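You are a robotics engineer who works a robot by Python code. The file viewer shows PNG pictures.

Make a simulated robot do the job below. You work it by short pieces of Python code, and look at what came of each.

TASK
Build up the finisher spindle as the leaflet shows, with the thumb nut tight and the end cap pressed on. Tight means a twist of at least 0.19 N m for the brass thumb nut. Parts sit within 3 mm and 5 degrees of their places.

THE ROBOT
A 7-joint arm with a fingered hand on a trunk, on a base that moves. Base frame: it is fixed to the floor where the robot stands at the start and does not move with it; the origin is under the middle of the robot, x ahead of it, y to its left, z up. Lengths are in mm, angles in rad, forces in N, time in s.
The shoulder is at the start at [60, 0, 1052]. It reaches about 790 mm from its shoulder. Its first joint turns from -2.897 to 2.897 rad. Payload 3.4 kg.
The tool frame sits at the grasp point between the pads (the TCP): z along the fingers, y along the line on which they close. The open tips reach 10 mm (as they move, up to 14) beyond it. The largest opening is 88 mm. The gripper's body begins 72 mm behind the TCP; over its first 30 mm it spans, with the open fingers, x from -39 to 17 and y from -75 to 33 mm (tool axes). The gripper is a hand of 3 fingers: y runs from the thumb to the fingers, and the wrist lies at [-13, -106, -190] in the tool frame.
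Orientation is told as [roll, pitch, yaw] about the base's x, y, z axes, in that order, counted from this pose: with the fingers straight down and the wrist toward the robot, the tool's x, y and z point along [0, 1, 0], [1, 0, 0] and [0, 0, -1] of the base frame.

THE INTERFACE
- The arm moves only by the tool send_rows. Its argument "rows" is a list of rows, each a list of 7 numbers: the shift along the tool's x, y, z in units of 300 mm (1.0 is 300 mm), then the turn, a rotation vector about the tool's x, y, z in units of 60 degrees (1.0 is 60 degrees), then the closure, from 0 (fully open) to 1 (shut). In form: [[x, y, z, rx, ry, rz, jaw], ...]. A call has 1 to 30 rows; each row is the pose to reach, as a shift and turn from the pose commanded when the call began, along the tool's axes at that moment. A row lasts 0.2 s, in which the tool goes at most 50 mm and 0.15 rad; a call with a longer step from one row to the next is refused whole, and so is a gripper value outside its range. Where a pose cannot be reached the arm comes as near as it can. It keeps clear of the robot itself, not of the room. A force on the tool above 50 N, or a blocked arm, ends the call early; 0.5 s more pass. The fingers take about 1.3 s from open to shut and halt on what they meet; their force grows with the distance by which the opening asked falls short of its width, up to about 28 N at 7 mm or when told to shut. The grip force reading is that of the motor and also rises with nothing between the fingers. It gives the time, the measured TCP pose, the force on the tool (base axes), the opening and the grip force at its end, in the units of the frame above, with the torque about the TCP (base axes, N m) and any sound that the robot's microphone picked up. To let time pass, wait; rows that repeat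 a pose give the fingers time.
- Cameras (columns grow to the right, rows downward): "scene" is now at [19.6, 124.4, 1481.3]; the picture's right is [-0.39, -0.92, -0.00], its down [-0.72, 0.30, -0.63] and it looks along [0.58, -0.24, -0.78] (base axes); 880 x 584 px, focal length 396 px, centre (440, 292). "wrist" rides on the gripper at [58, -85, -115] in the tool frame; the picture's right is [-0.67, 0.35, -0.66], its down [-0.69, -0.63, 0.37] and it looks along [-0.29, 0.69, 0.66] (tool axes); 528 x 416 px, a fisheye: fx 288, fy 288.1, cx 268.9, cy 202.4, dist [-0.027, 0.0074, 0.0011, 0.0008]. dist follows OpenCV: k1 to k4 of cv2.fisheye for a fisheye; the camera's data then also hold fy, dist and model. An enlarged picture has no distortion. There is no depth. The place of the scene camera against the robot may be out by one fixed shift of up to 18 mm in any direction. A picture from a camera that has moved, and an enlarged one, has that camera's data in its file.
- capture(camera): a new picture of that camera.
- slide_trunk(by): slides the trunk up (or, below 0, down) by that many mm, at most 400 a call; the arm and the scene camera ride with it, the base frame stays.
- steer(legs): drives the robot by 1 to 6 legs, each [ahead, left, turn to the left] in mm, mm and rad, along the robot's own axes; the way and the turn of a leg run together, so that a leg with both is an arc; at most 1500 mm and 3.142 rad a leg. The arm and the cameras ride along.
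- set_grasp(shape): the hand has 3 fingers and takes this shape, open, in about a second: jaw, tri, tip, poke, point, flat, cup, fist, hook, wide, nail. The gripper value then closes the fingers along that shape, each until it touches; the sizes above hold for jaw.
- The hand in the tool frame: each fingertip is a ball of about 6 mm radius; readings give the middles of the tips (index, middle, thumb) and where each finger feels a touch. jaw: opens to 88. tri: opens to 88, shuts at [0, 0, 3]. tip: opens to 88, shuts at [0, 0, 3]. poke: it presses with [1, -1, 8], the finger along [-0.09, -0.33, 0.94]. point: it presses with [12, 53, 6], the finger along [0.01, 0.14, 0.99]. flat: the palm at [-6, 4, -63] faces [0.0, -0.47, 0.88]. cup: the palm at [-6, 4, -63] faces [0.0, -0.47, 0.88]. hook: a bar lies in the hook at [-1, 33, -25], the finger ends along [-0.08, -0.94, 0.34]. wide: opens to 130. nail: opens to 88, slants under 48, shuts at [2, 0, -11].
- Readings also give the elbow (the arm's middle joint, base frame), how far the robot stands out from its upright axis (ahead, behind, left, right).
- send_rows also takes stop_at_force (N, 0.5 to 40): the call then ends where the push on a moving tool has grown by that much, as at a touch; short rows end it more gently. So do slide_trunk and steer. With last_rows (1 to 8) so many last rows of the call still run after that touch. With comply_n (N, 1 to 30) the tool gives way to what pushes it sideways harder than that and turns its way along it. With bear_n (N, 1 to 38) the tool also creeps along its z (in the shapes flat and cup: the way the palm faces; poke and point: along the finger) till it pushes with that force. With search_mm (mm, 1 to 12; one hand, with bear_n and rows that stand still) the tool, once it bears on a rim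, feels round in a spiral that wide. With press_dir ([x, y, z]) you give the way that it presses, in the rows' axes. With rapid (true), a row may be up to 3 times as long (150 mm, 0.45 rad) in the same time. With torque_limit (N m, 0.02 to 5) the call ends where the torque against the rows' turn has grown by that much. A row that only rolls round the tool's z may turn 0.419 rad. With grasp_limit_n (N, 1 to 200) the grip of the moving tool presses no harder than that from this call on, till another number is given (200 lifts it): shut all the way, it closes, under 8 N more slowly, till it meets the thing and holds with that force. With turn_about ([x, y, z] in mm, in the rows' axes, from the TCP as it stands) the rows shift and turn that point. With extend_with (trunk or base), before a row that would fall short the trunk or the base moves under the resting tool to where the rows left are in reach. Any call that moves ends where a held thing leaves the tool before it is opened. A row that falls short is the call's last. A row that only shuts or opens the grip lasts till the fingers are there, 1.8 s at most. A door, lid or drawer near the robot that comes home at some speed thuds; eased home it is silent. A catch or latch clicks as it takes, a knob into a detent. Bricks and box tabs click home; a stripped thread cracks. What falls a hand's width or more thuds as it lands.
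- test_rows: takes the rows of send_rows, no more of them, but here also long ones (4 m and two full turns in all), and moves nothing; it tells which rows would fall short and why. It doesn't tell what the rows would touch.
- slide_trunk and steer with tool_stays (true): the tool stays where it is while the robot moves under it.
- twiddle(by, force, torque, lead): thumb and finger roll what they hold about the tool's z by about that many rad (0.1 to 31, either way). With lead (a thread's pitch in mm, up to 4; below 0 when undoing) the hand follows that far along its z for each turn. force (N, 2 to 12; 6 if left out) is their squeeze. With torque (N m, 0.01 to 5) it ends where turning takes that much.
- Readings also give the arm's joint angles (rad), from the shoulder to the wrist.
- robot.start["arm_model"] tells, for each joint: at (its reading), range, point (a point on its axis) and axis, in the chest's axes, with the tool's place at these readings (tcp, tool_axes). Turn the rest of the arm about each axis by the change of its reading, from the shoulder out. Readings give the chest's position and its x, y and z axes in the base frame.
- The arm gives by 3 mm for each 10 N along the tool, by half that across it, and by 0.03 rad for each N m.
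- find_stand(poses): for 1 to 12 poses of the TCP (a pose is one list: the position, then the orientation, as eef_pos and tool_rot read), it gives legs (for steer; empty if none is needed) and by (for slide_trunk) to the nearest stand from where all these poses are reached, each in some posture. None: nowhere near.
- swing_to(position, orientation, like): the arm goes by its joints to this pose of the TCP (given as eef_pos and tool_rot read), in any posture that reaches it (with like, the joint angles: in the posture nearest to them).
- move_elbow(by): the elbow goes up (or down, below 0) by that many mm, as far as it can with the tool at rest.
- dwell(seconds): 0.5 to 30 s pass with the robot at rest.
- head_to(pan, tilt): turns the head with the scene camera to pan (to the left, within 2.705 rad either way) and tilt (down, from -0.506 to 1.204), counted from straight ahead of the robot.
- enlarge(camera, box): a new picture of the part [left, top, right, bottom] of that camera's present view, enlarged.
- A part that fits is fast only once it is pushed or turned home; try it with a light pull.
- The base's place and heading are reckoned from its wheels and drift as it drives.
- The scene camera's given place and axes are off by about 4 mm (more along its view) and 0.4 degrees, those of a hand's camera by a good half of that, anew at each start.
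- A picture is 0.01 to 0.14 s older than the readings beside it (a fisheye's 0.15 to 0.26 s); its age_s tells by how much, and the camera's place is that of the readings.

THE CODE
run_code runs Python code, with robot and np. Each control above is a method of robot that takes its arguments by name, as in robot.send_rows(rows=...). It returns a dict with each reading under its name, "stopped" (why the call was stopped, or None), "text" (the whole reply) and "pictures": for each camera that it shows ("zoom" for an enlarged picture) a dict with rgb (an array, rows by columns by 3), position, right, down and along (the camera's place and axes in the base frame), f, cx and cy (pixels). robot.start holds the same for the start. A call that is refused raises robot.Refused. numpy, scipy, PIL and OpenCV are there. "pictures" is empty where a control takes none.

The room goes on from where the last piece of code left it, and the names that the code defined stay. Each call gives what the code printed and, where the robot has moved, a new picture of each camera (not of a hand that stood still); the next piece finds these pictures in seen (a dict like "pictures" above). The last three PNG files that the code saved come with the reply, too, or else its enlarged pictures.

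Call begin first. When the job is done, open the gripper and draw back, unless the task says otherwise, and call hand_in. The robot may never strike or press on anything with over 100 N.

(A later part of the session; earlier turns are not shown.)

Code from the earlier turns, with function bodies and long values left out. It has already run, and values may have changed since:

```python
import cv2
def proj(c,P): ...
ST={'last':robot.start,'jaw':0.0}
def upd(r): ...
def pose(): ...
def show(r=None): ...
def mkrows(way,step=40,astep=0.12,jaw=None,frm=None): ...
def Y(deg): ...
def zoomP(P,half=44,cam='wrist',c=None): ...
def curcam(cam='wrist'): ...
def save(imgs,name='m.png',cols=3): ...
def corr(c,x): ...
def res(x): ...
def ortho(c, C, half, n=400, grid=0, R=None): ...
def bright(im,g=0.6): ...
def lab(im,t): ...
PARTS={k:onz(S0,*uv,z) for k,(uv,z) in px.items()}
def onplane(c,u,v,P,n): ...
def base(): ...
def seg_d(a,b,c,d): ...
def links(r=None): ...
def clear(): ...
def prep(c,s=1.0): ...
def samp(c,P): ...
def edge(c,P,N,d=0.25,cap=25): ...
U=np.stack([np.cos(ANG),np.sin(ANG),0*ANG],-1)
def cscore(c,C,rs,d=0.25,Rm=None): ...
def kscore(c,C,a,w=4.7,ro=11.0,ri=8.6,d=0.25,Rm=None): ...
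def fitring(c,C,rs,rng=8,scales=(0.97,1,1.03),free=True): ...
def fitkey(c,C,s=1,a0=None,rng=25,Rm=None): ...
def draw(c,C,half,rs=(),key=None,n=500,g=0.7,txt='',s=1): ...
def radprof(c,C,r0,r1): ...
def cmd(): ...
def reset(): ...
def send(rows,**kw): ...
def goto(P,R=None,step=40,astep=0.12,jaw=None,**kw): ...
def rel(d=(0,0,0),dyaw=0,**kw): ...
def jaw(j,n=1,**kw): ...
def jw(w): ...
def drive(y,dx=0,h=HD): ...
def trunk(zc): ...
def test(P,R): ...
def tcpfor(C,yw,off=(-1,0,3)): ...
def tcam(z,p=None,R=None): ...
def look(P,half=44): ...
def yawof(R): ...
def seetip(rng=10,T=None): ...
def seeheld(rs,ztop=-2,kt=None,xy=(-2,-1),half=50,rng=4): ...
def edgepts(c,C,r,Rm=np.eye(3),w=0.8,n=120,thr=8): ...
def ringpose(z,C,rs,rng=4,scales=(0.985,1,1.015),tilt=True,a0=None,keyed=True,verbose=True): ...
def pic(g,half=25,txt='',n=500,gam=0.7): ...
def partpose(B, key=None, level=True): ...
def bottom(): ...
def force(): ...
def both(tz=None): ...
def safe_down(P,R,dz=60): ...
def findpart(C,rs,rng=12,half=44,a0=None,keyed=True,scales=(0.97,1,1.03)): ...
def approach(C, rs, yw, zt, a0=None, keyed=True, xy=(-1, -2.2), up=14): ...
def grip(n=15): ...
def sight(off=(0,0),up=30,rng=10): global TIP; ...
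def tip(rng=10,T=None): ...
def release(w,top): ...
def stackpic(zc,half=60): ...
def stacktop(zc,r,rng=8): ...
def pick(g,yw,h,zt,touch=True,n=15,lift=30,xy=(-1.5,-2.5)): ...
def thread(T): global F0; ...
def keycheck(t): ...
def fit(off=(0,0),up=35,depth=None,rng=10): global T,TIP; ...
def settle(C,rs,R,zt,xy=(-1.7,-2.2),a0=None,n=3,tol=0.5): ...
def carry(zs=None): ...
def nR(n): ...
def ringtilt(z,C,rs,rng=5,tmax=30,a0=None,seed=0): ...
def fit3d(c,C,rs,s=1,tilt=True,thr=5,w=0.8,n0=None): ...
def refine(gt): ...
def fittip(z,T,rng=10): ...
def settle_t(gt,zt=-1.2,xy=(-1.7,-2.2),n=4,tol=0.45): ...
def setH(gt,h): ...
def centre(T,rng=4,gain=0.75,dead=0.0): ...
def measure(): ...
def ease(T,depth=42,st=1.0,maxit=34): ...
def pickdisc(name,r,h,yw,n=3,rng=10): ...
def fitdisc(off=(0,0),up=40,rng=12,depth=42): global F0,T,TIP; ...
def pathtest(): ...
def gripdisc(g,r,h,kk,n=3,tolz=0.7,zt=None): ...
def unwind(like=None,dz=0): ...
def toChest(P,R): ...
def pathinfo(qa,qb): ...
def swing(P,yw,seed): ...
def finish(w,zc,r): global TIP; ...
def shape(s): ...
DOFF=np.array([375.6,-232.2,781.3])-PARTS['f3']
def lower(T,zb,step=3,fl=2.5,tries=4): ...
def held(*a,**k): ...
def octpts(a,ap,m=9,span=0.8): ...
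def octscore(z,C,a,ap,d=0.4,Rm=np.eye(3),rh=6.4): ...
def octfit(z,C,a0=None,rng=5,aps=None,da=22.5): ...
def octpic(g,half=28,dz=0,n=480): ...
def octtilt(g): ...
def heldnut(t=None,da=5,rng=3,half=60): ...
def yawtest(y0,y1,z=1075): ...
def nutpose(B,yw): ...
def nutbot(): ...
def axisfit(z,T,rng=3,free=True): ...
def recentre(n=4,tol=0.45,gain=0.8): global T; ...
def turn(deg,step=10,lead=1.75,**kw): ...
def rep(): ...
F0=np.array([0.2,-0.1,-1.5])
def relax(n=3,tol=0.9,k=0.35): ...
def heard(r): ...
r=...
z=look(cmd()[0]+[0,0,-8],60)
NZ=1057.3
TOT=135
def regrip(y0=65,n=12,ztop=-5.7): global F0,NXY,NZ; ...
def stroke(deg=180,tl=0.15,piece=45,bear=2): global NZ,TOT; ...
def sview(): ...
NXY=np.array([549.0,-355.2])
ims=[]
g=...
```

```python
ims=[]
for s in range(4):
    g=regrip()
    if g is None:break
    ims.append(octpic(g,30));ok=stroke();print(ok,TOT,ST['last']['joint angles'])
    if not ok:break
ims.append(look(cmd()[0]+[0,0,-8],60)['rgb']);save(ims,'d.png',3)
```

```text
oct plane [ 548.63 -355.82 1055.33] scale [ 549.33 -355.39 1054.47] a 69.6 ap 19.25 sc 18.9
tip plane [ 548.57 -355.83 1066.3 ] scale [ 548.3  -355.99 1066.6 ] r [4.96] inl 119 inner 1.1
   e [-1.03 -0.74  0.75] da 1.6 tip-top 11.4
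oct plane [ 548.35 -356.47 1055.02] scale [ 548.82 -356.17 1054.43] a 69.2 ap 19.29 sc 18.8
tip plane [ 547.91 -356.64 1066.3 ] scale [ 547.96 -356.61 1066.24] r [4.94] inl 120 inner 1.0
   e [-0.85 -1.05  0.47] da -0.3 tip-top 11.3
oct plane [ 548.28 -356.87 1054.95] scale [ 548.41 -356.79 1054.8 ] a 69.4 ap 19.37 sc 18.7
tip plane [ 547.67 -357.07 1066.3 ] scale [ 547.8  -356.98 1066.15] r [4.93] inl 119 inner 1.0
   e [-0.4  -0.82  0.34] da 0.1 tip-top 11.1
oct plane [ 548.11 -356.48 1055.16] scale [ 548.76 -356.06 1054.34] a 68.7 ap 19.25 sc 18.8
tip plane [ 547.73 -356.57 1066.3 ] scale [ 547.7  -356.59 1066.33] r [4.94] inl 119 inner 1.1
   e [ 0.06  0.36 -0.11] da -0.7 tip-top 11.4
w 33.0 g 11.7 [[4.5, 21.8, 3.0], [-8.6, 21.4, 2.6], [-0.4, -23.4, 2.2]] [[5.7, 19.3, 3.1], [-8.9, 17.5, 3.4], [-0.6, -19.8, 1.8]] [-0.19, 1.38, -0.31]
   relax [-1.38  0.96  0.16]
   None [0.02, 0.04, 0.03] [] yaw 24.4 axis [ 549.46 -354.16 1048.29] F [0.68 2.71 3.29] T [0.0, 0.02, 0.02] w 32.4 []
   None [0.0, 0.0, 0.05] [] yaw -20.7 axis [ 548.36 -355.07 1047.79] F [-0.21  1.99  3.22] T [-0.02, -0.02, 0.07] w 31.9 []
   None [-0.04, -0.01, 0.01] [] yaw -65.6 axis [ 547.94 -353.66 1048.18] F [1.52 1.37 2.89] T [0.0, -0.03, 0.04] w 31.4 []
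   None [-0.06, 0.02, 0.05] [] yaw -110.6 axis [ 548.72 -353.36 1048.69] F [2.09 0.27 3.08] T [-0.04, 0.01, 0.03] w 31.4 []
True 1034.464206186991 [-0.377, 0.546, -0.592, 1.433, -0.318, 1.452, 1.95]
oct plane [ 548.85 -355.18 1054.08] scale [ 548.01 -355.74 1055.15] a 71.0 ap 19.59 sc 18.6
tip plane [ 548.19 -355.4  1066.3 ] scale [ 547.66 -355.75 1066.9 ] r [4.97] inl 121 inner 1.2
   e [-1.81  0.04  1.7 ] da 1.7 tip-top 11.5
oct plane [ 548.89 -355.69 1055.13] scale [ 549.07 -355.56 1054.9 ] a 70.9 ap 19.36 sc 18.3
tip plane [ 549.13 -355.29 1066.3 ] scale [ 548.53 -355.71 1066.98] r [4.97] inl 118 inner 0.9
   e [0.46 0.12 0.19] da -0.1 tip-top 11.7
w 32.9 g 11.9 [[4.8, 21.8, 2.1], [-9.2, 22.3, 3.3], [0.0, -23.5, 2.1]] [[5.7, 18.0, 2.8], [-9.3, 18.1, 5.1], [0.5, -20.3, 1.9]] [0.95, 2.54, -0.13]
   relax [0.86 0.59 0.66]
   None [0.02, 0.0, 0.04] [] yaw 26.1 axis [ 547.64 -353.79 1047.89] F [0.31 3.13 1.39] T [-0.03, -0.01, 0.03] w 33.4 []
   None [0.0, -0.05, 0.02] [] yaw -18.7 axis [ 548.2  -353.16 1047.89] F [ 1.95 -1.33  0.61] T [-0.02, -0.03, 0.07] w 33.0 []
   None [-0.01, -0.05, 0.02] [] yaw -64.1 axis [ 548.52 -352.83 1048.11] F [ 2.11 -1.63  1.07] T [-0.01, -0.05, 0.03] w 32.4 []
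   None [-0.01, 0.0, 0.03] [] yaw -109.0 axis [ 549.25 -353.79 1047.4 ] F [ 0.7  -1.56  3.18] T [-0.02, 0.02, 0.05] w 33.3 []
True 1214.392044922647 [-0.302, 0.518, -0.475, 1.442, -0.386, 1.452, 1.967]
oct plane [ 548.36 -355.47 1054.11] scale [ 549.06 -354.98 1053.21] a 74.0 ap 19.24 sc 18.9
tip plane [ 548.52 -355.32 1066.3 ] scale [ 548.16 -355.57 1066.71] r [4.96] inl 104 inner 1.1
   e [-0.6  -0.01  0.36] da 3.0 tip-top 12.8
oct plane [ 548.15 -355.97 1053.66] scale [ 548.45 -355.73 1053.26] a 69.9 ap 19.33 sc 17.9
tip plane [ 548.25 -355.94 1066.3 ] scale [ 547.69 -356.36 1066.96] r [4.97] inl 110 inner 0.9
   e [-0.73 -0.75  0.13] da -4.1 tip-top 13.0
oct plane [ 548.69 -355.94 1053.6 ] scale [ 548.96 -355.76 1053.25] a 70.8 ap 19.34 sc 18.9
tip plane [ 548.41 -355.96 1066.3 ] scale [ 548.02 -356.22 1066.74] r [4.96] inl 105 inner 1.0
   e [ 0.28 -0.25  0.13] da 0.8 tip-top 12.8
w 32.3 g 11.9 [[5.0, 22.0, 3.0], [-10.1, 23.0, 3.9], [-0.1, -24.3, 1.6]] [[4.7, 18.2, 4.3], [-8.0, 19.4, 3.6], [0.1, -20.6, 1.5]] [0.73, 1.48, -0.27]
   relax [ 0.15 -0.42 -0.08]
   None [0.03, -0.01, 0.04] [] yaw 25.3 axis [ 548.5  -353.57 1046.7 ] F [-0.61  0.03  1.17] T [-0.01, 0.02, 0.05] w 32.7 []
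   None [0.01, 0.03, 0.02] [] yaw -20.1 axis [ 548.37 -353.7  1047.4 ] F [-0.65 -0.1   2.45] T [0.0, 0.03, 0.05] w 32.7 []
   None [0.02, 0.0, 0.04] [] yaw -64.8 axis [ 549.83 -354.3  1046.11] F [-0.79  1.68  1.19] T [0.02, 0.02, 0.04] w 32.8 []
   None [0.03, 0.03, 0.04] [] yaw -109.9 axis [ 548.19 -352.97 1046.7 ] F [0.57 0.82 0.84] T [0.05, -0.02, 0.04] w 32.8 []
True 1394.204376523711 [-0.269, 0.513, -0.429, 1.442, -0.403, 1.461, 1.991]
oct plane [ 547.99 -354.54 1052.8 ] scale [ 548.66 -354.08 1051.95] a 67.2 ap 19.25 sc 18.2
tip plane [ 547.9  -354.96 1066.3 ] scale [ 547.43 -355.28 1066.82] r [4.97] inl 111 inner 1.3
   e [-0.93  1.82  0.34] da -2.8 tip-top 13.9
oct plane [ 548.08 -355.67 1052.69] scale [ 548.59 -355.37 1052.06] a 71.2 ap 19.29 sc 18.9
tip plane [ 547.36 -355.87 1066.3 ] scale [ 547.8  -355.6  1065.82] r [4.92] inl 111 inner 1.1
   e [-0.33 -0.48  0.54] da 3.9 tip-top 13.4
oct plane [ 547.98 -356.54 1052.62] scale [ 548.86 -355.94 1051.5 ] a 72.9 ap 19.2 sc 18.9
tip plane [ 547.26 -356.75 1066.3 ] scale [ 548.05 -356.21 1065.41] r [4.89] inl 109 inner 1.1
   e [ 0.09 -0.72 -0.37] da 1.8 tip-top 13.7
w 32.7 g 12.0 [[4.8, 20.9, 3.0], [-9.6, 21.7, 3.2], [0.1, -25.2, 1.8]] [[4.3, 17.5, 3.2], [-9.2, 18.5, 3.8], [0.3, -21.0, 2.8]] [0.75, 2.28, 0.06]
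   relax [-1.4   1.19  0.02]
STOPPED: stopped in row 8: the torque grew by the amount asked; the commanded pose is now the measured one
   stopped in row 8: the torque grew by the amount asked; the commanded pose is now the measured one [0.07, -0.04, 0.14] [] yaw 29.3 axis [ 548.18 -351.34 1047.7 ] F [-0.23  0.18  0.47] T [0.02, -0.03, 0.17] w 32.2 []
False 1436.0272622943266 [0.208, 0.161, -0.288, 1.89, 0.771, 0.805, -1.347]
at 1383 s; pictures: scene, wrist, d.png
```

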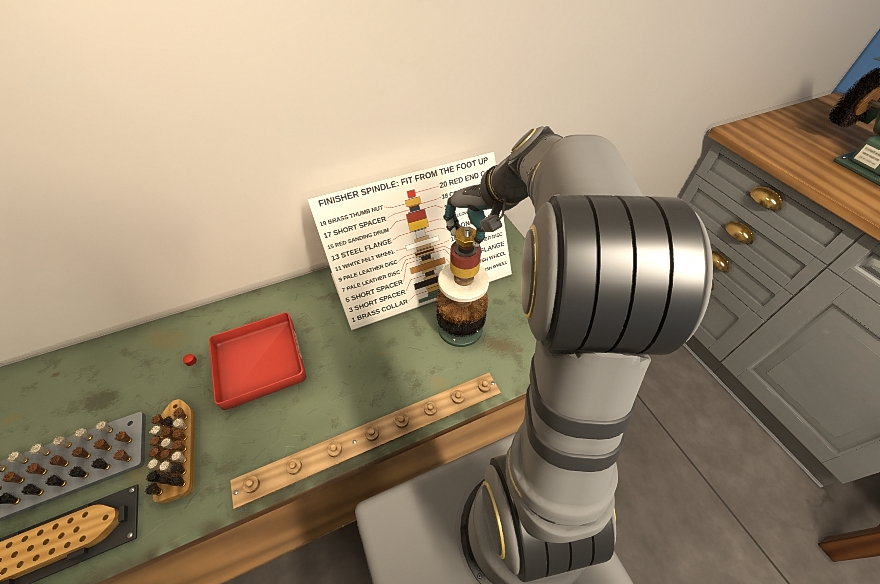

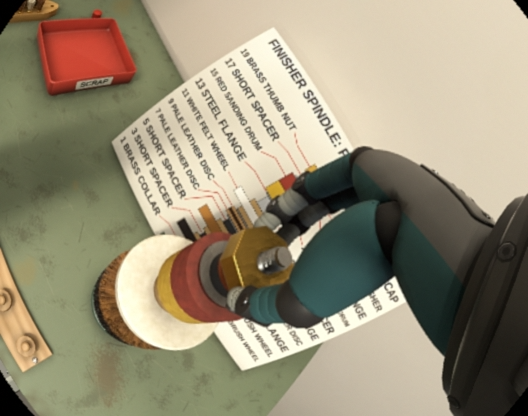

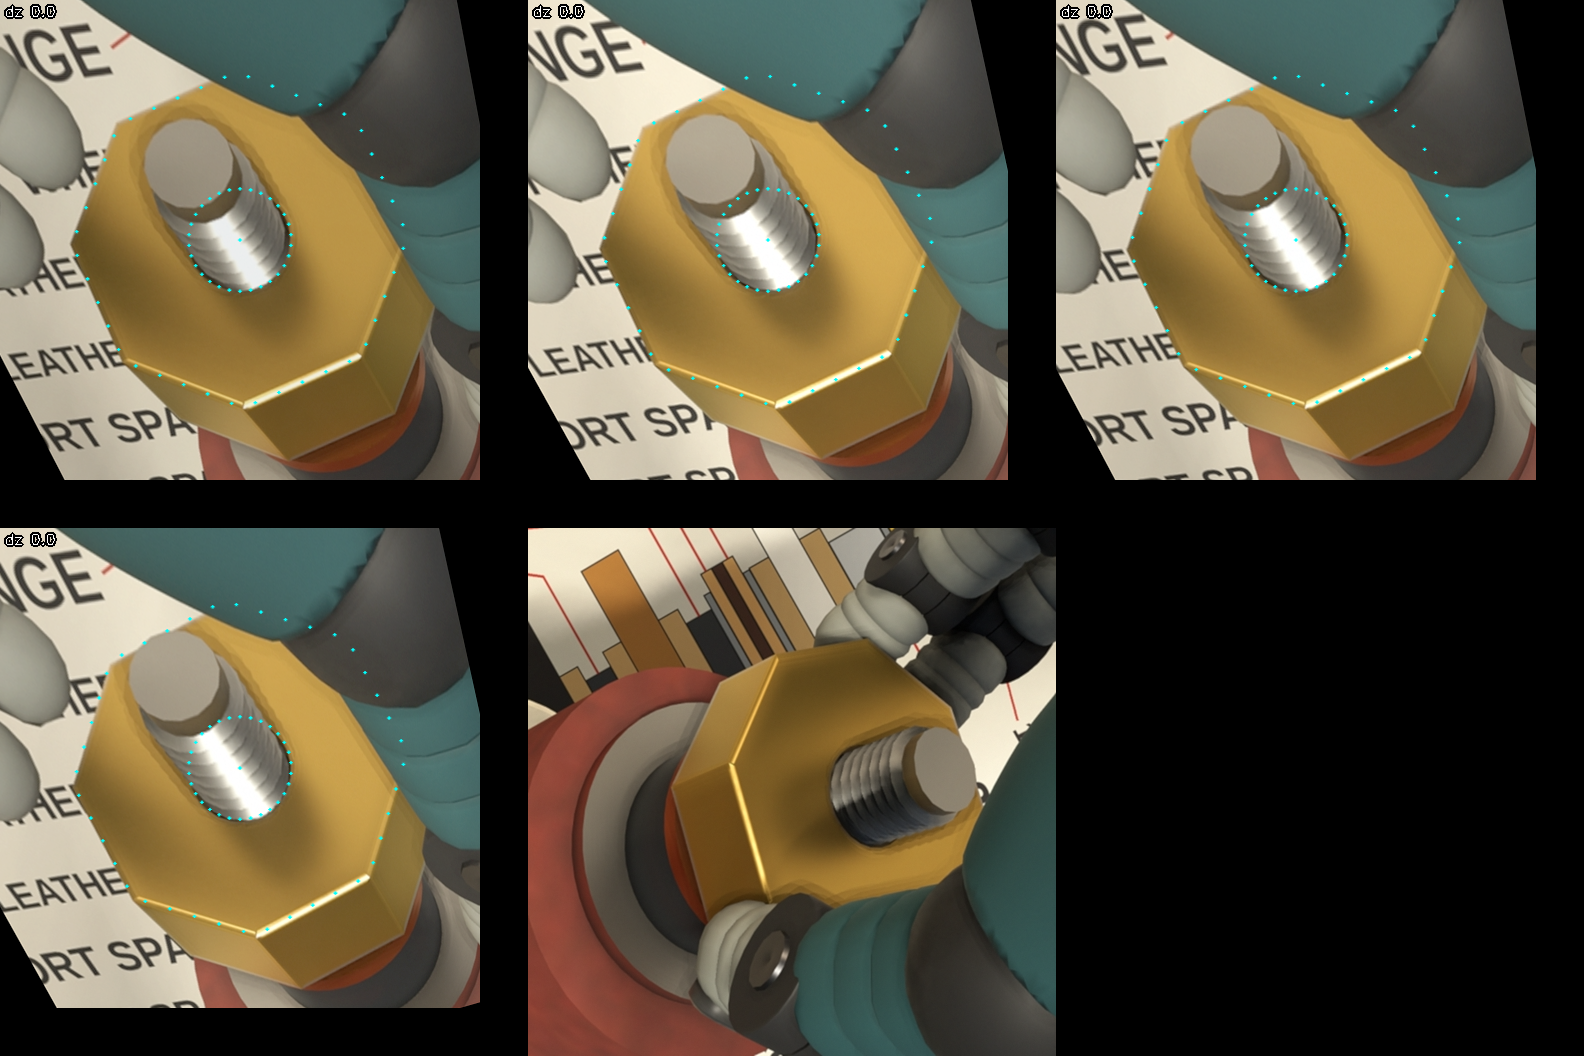

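```python
jaw(jw(58),3);p,R=cmd();c1=np.array([548.3,-355.0,1052.4]);NT_=np.array([-2.2,-2.3,-5.7])
goto(c1-R@NT_,R,step=3)
for i in range(4):
    p,R=cmd();z=look(c1,60);g=octtilt(octfit(z,c1,yawof(R),rng=4,da=22.5 if i==0 else 5));t=fittip(z,np.r_[g['C'][:2],1066.3],3)
    ax=0.5*t['C']+0.5*t['Cp'];v=g['C']-z['position'];s=(ax-z['position'])[:2]@v[:2]/(v[:2]@v[:2]);c1=z['position']+v*(0.5+0.5*s)
    e=c1-(p+R@NT_);da=g['a']-yawof(R);print('e',e,'da',da,'tip-top',ax[2]-c1[2],'tilt',np.degrees(g['n'][:2]))
    if (np.hypot(*e[:2])<0.8 and abs(e[2])<0.9 and abs(da)<2) or i==3:break
    R2=Y(yawof(R)+da);goto(p+R@NT_+0.8*e-R2@NT_,R2)
A0=g['a'];sv0=sview()
def tq(n=5):
    return np.mean([jaw(ST['jaw'],1)['torque'] for _ in range(n)],0)
print('zero',tq());F0=force();grip(24);print(relax(2,1.5),tq())
for i in range(12):
    r=turn(2.5,step=1.25);q=tq(3);print(round(yawof(cmd()[1]),1),q,r['contact_force'],r['width'],r['fingertips'],heard(r))
    if q[2]>0.27 or heard(r):break
print('held',tq(6));g=heldnut(NT_,da=15);print('nut turned',A0-g['a']);save([sv0,sview(),g['z']['rgb']],'d.png',3)
```

```text
oct plane [ 547.84 -355.06 1052.4 ] scale [ 547.77 -355.05 1052.48] a 35.4 ap 19.41 sc 18.7
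tip plane [ 547.22 -354.65 1066.3 ] scale [ 547.78 -354.72 1065.78] r [4.91] inl 108 inner 1.0
e [-1.43  0.37  1.06] da 6.150576607866181 tip-top 13.38207416855289 tilt [-0.36 -0.07]
oct plane [ 547.64 -353.87 1052.66] scale [ 547.65 -353.87 1052.65] a 37.0 ap 19.4 sc 20.9
tip plane [ 547.69 -354.04 1066.3 ] scale [ 547.06 -354.04 1066.88] r [4.97] inl 108 inner 0.9
e [-0.42  2.16  0.12] da 2.308665298073535 tip-top 13.90346369886447 tilt [-1.09 -0.54]
oct plane [ 546.57 -354.31 1052.69] scale [ 546.68 -354.31 1052.58] a 35.3 ap 19.38 sc 19.2
tip plane [ 546.25 -354.31 1066.3 ] scale [ 546.54 -354.3  1066.03] r [4.93] inl 98 inner 0.9
e [-1.28  0.07 -0.1 ] da -2.027177531856026 tip-top 13.643587940198358 tilt [0.03 0.55]
oct plane [ 546.06 -354.91 1052.52] scale [ 546.22 -354.92 1052.35] a 35.1 ap 19.37 sc 19.0
tip plane [ 545.57 -354.97 1066.3 ] scale [ 546.14 -354.99 1065.77] r [4.91] inl 97 inner 0.9
e [-0.76 -0.64  0.04] da -0.9567037030549486 tip-top 13.477106061037375 tilt [-0.15  0.74]
zero [ 0.01 -0.01  0.  ]
w 30.0 g 24.1 [[6.2, 20.9, 2.6], [-10.3, 21.7, 3.0], [-1.4, -22.4, 1.0]] [[3.8, 19.1, 3.0], [-10.5, 19.1, 3.3], [-1.4, -19.9, 2.3]] [-1.87, 0.99, 0.19]
[-2.19  1.26 -0.44] [-0.    0.01  0.11]
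33.7 [0.   0.   0.24] [2.7, 2.4, 0.8] 29.3 [[6.2, 20.9, 2.6], [-8.7, 23.0, 3.1], [-1.1, -22.0, 1.3]] []
30.9 [ 0.   -0.01  0.27] [1.6, 1.9, 0.9] 29.5 [[6.2, 20.9, 2.6], [-8.7, 23.0, 3.1], [0.5, -22.7, 2.1]] []
held [-0.01 -0.03  0.29]
oct plane [ 548.08 -354.72 1053.09] scale [ 546.63 -354.57 1054.58] a 31.1 ap 19.67 sc 15.7
  nut in tool [-3.58 -2.53 -7.15] n [-0.1   0.07] ar 0.2 sc 15.8
nut turned 3.434841935345336
at 1401 s; pictures: scene, wrist, d.png
```

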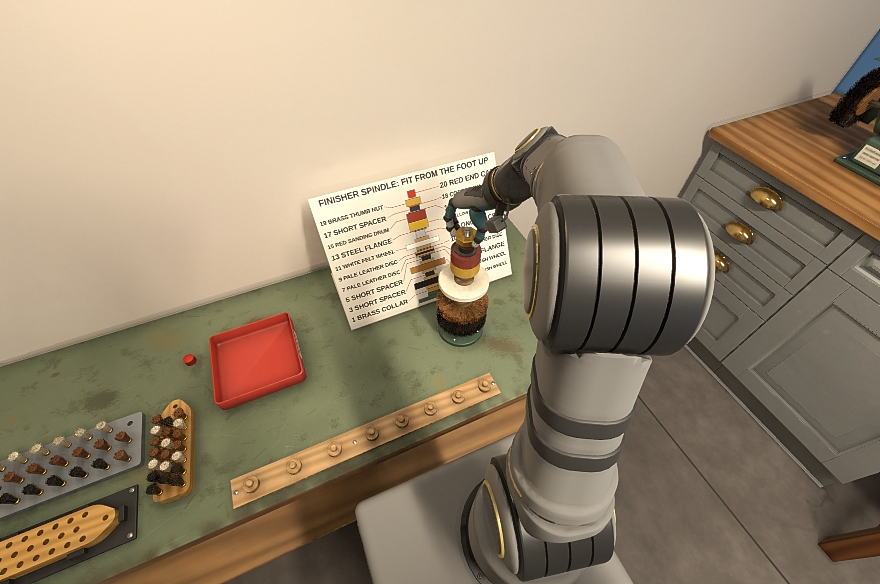

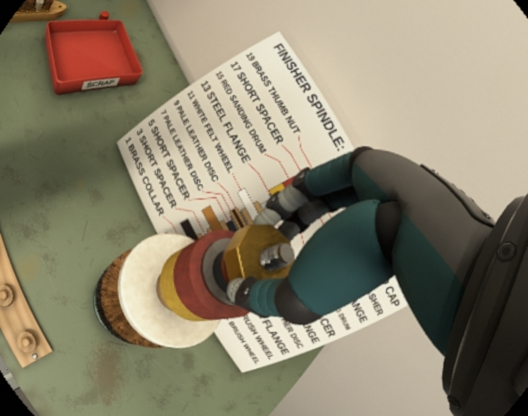

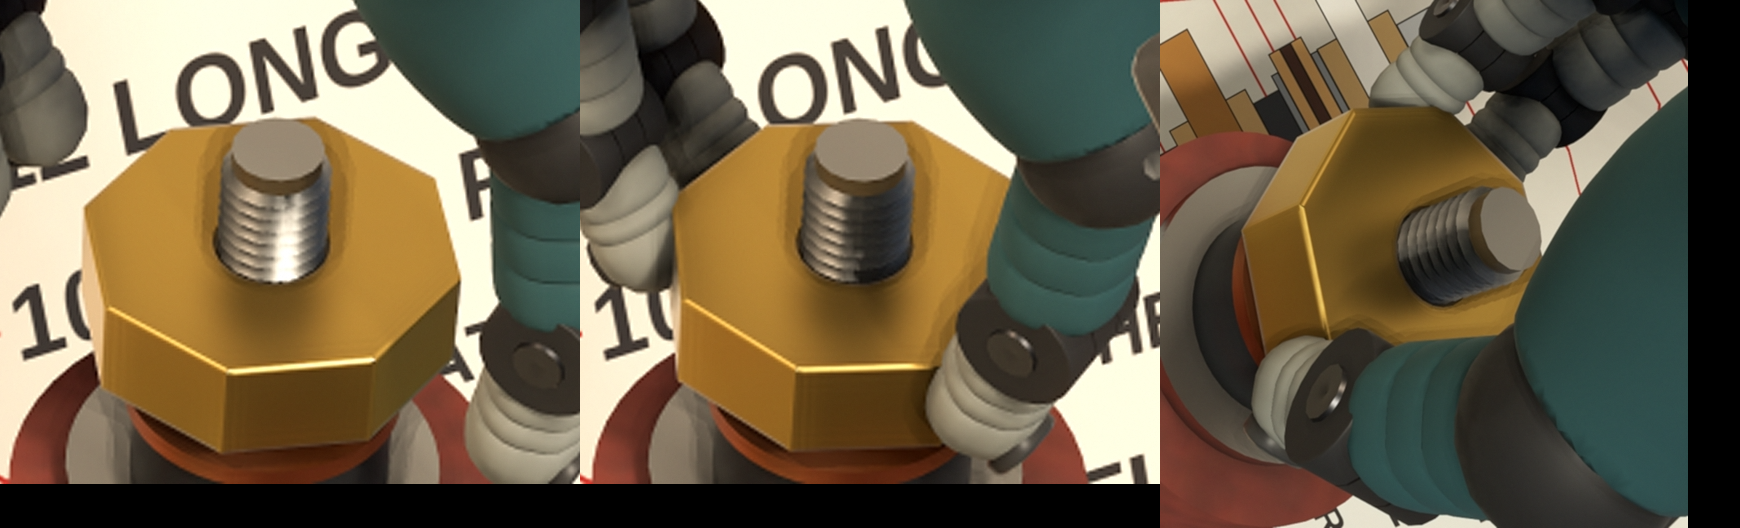

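```python
r=jaw(jw(58),4);print(heard(r),r['torque']);p,R=cmd();goto([p[0],p[1],1120],R,step=15)
goto([490,-330,1125],-20);z=look([548,-355,1050],50);t=fittip(z,[548,-355,1066],4);g=octtilt(octfit(z,t['C']-[0,0,14],None,rng=3));print(g['C'],g['a'],np.degrees(g['n'][:2]))
TIP=t['C'].copy()
goto([430,-260,1090],-20,step=25);z2=look([548,-355,1040],40)
save([z['rgb'],z2['rgb'],sview()],'d.png',3);print(ST['last']['joint angles'])
```

```text
[] [0.02, -0.01, 0.01]
tip plane [ 548.52 -352.91 1066.  ] scale [ 548.14 -352.56 1066.56] r [4.96] inl 114 inner 1.1
oct plane [ 548.54 -352.81 1052.56] scale [ 548.25 -352.56 1053.01] a 30.2 ap 19.45 sc 21.1
[ 547.75 -352.1  1053.83] 30.3246982052853 [ 0.66 -0.18]
[0.298, -0.527, 0.305, 2.372, -0.195, 0.71, 0.59]
at 1409 s; pictures: scene, wrist, d.png
```

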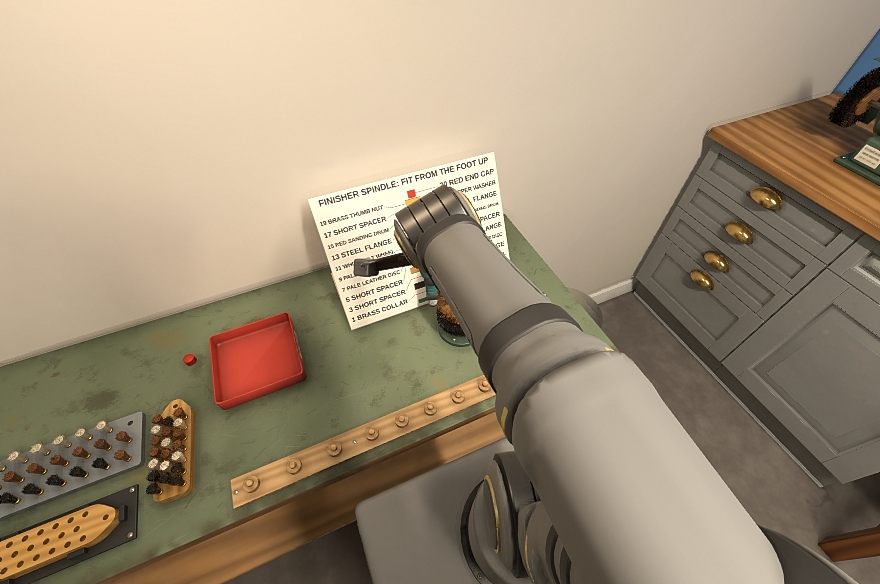

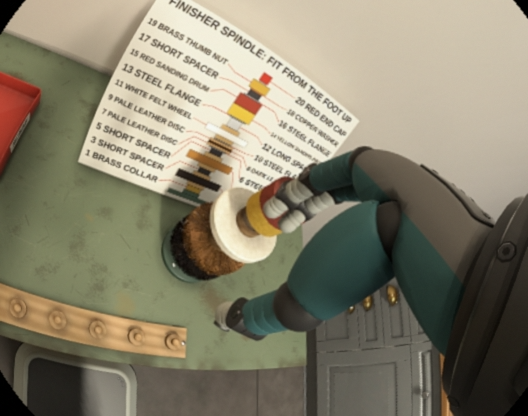

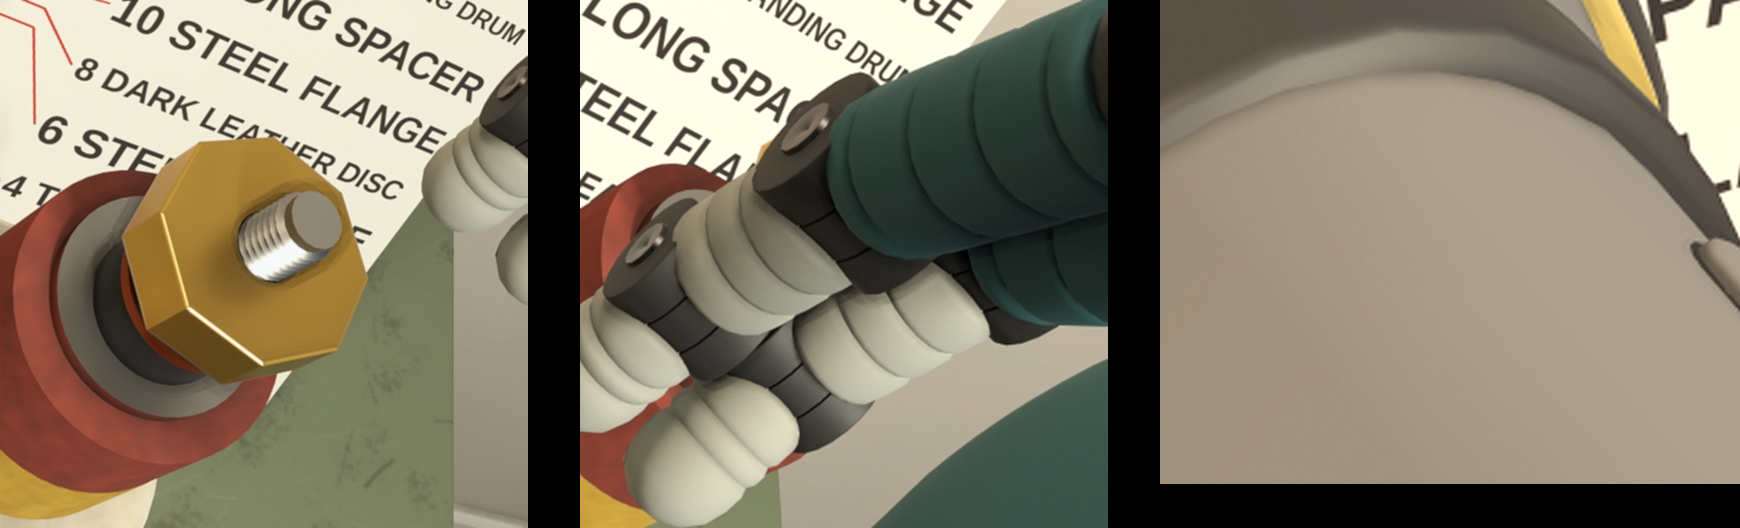

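```python
print(test([410,-220,965],-65).split('\n')[0])
goto([410,-220,1090],-65,step=25);goto([410,-220,965],-65,step=25);print(clear(),ST['last']['joint angles'])
z=look([548,-353,1035],44);z2=look([548,-353,960],70)
def sideview(z,C,hw,hh,k=8):
    v=(z['position']-C);v[2]=0;v/=np.linalg.norm(v);w=np.array([-v[1],v[0],0]);a=np.arange(-hw,hw,1/k);b=np.arange(hh,-hh,-1/k)
    P=C+a[None,:,None]*w+b[:,None,None]*np.array([0,0,1.]);uv=proj(z,P).astype(np.float32)-.5
    return cv2.remap(np.ascontiguousarray(z['rgb']),uv[...,0],uv[...,1],cv2.INTER_CUBIC)
save([sideview(z,np.array([548,-353,1040.]),35,35),sideview(z2,np.array([548,-353,970.]),70,70,4)],'d.png',2)
```

```text
every row is in reach
[434, 308, 258, 191] [1.236, -0.192, 1.665, 2.358, -0.578, 0.927, 2.065]
at 1413 s; pictures: scene, wrist, d.png
```

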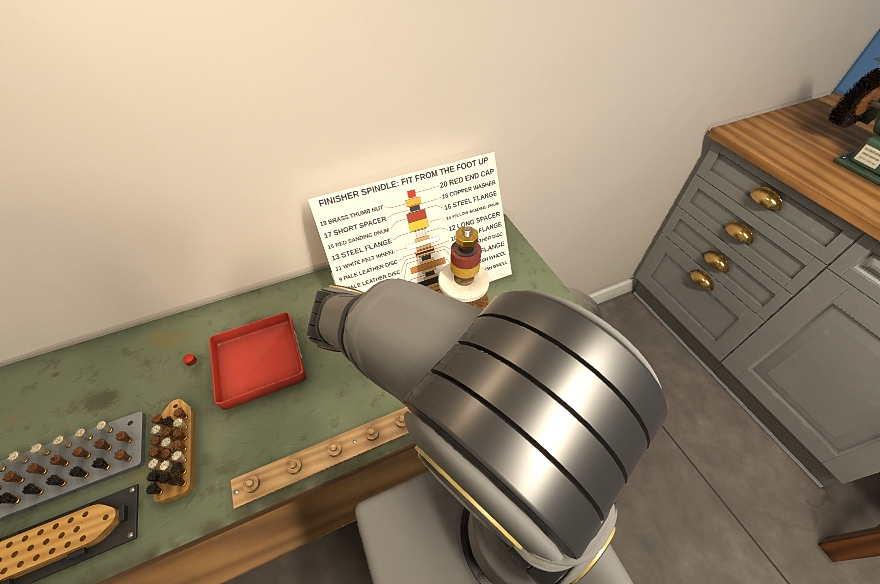

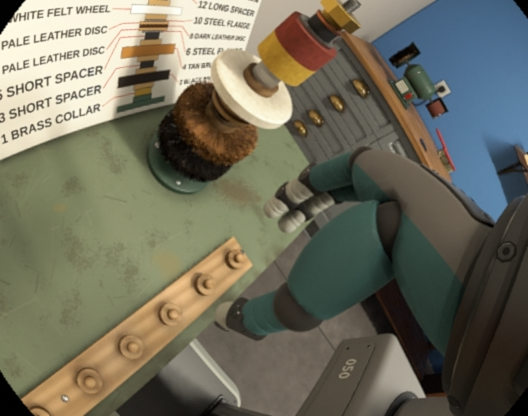

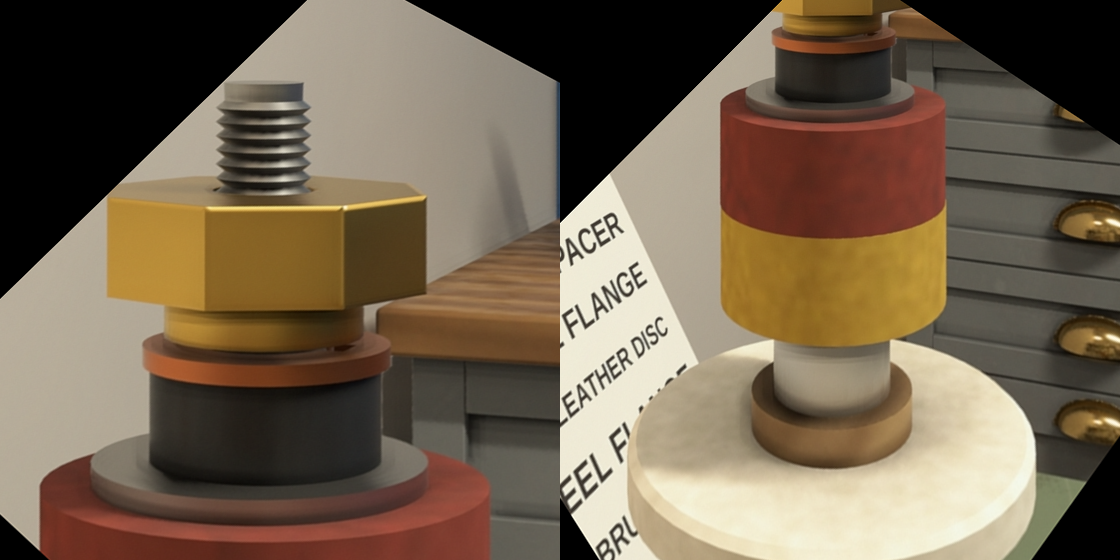

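```python
print(test([405,-235,920],-45).split('\n')[0])
goto([405,-235,920],-45,step=20);print(clear(),ST['last']['joint angles'])
z=look([548,-353,1040],36);z2=look([548,-353,900],110)
save([sideview(z,np.array([548,-353,1040.]),30,30,12),sideview(z2,np.array([548,-353,900.]),100,120,3)],'d.png',2)
```

```text
every row is in reach
[434, 294, 249, 185] [1.267, -0.213, 1.658, 2.557, -0.841, 0.562, 2.037]
at 1414 s; pictures: scene, wrist, d.png
```

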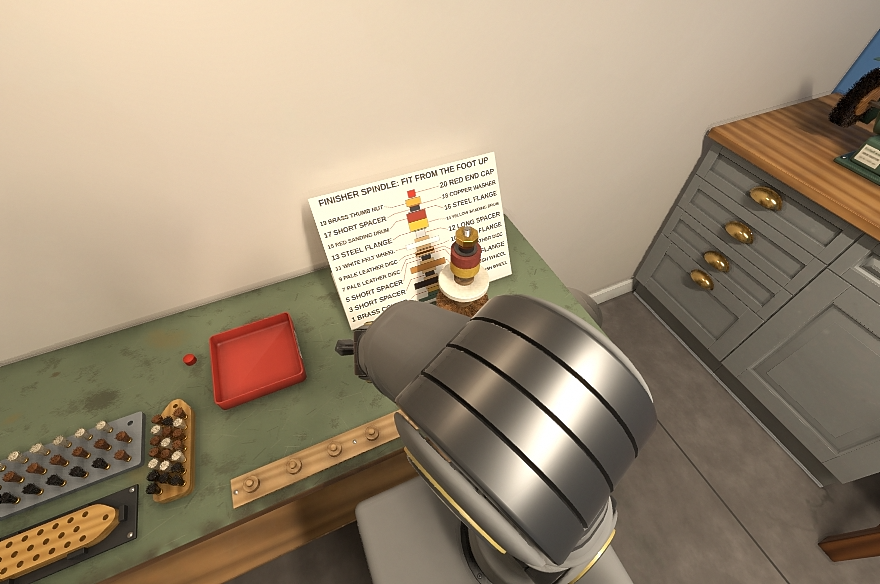

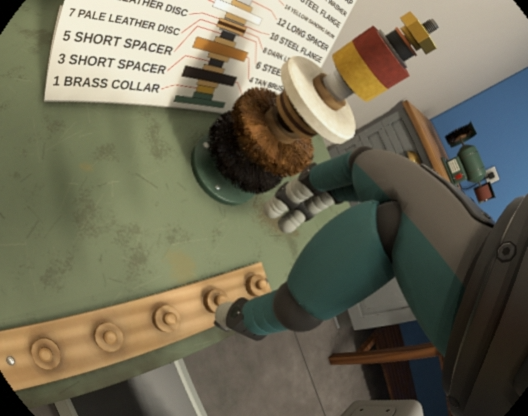

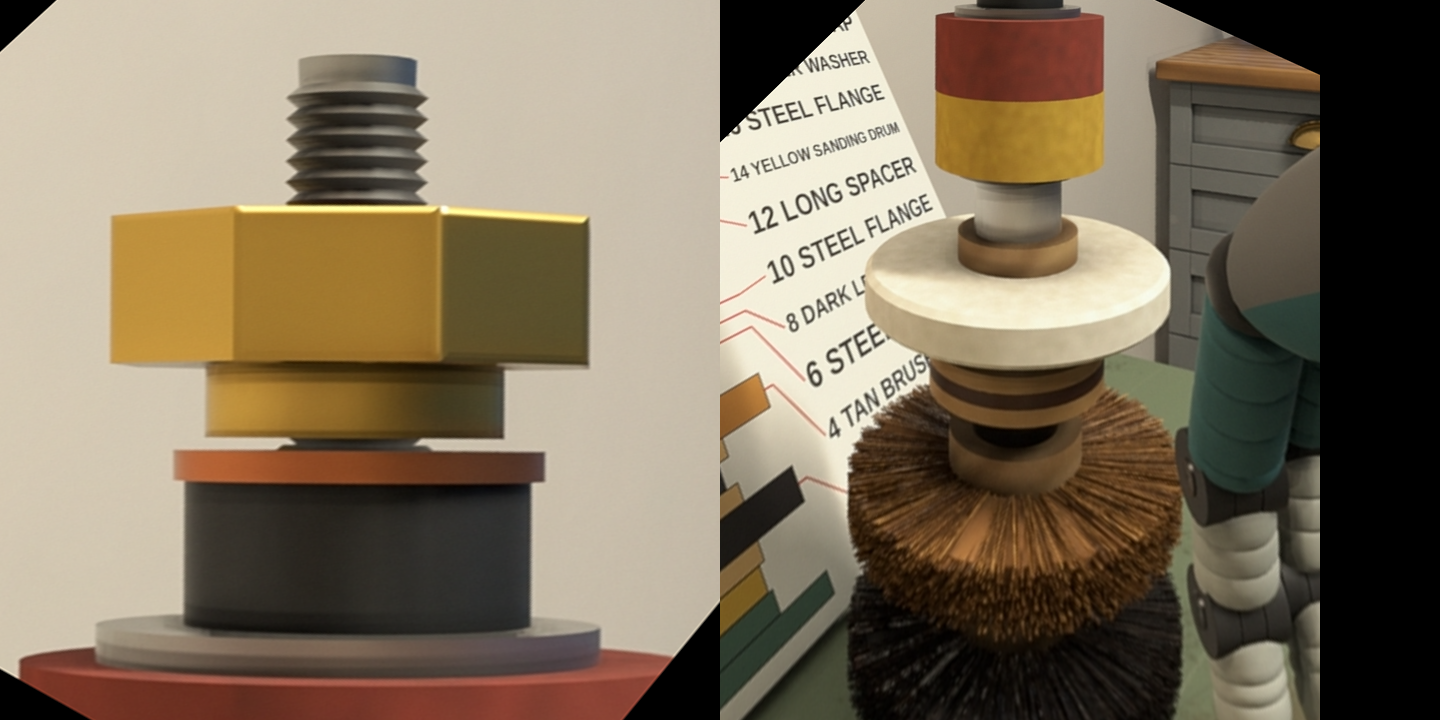

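```python
goto([420,-200,1000],-40,step=25);goto([450,-150,1140],-20,step=30);print(ST['last']['joint angles'])
print(swing(np.array([470,-200,1140.]),0,[0.0,-0.1,0.0,1.95,0.0,0.8,0.0]))
drive(150,dx=-20);show()
C=PARTS['cap']+DOFF;C[2]=779;print(C,test(C+[0,0,-5],0).split('\n')[0])
goto([C[0]-60,C[1],1050],0,jaw=jw(40));goto(C+[0,0,120],0);goto(C+[0,0,50],0,step=20);print(ST['last']['joint angles'])
z1=look(C,44);zs=zoomP(C,14,'scene');save([z1['rgb'],bright(ortho(z1,C,25,500,grid=5),.8),cv2.resize(zs['rgb'],(600,398))],'d.png',3)
```

```text
[0.34, -0.358, 0.675, 2.032, -0.288, 0.953, 0.937]
[0.009, -0.351, 0.143, 2.098, -0.154, 0.771, 0.333] [470.3, -201.1, 1139.5] 58.7
True
base [13.0, 149.7, 0.116] tcp [422.3, 241.2, 1139.5]
t 1421.7 pos [422.3, 241.2, 1139.5] rot [-0.23  0.06 -0.23] F [-0.2, 0.5, 0.9] T [-0.04, 0.0, 0.0] w 58.7 g 0.1
[635.87 226.74 779.  ] every row is in reach
[-0.052, 0.92, -0.065, 1.491, -0.3, 0.094, 0.431]
at 1427 s; pictures: scene, wrist, d.png
```

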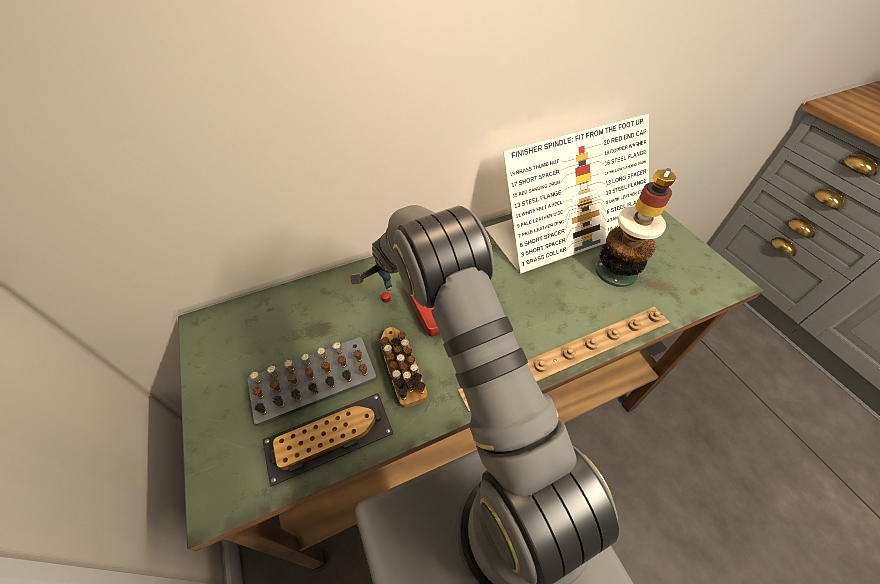

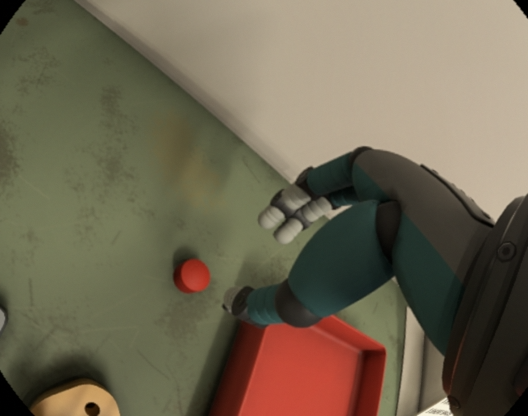

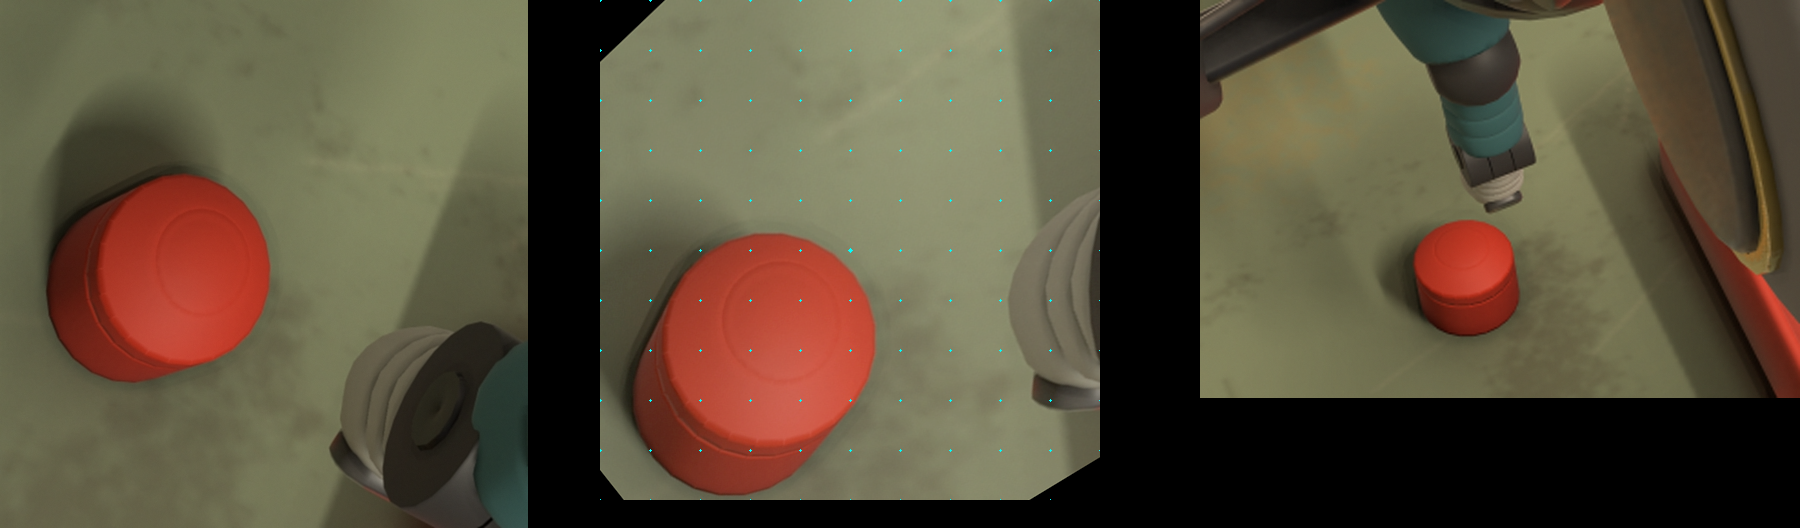

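```python
Cc=C+[-9,8,0]
def capscore(z,C,r,h,d=0.25,Rm=np.eye(3)):
    v=(z['position']-np.asarray(C).reshape(-1,3).mean(0));v[2]=0;v/=np.linalg.norm(v);Ur=U@Rm.T;m=U@v>0.1
    P=np.vstack([Ur*r,Ur[m]*r-Rm[:,2]*h]);N=np.vstack([Ur,Ur[m]])
    return edge(z,np.asarray(C)[...,None,:]+P,N,d).mean(-1)
g1=ringpose(z1,Cc,[10.5],4,tilt=False,keyed=False)
goto(Cc+[-50,0,30],0,step=20);z2=look(Cc,36);g2=ringpose(z2,Cc,[10.5],4,tilt=False,keyed=False)
goto(Cc+[-20,10,20],-25,step=20);z3=look(Cc,40);g3=ringpose(z3,Cc,[10.5],4,tilt=False,keyed=False)
A=np.zeros((3,3));b=np.zeros(3)
for q in (g1,g2,g3):
    d=q['Cp']-q['z']['position'];d/=np.linalg.norm(d);M=np.eye(3)-np.outer(d,d);A+=M;b+=M@q['z']['position']
print('tri',np.linalg.solve(A,b))
for q in (g1,g2,g3):
    hs=np.arange(10,22,0.2);print('h',hs[np.argmax([capscore(q['z'],q['C'],10.5,h) for h in hs])])
save([draw(q['z'],q['C'],22,[10.5],None,n=400) for q in (g1,g2,g3)]+[cv2.resize(q['z']['rgb'],(400,400)) for q in (g1,g2,g3)],'d.png',3);print(ST['last']['joint angles'])
```

```text
ring at plane [627.17 234.7  779.  ] by scale [627.95 234.19 777.34] r [10.39] tilt [0. 0.] inl 72 114 sc 23.4 key None 0.0
ring at plane [627.9  233.06 779.  ] by scale [629.54 232.32 777.27] r [10.38] tilt [ 0. -0.] inl 45 82 sc 15.9 key None 0.0
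ring at plane [629.22 235.52 779.  ] by scale [629.92 234.6  777.74] r [10.4] tilt [ 0. -0.] inl 70 110 sc 22.7 key None 0.0
tri [629.55 233.32 776.66]
h 14.799999999999983
h 14.799999999999983
h 14.599999999999984
[-0.623, 1.094, -0.625, 1.531, 0.14, 0.201, 0.84]
at 1430 s; pictures: scene, wrist, d.png
```

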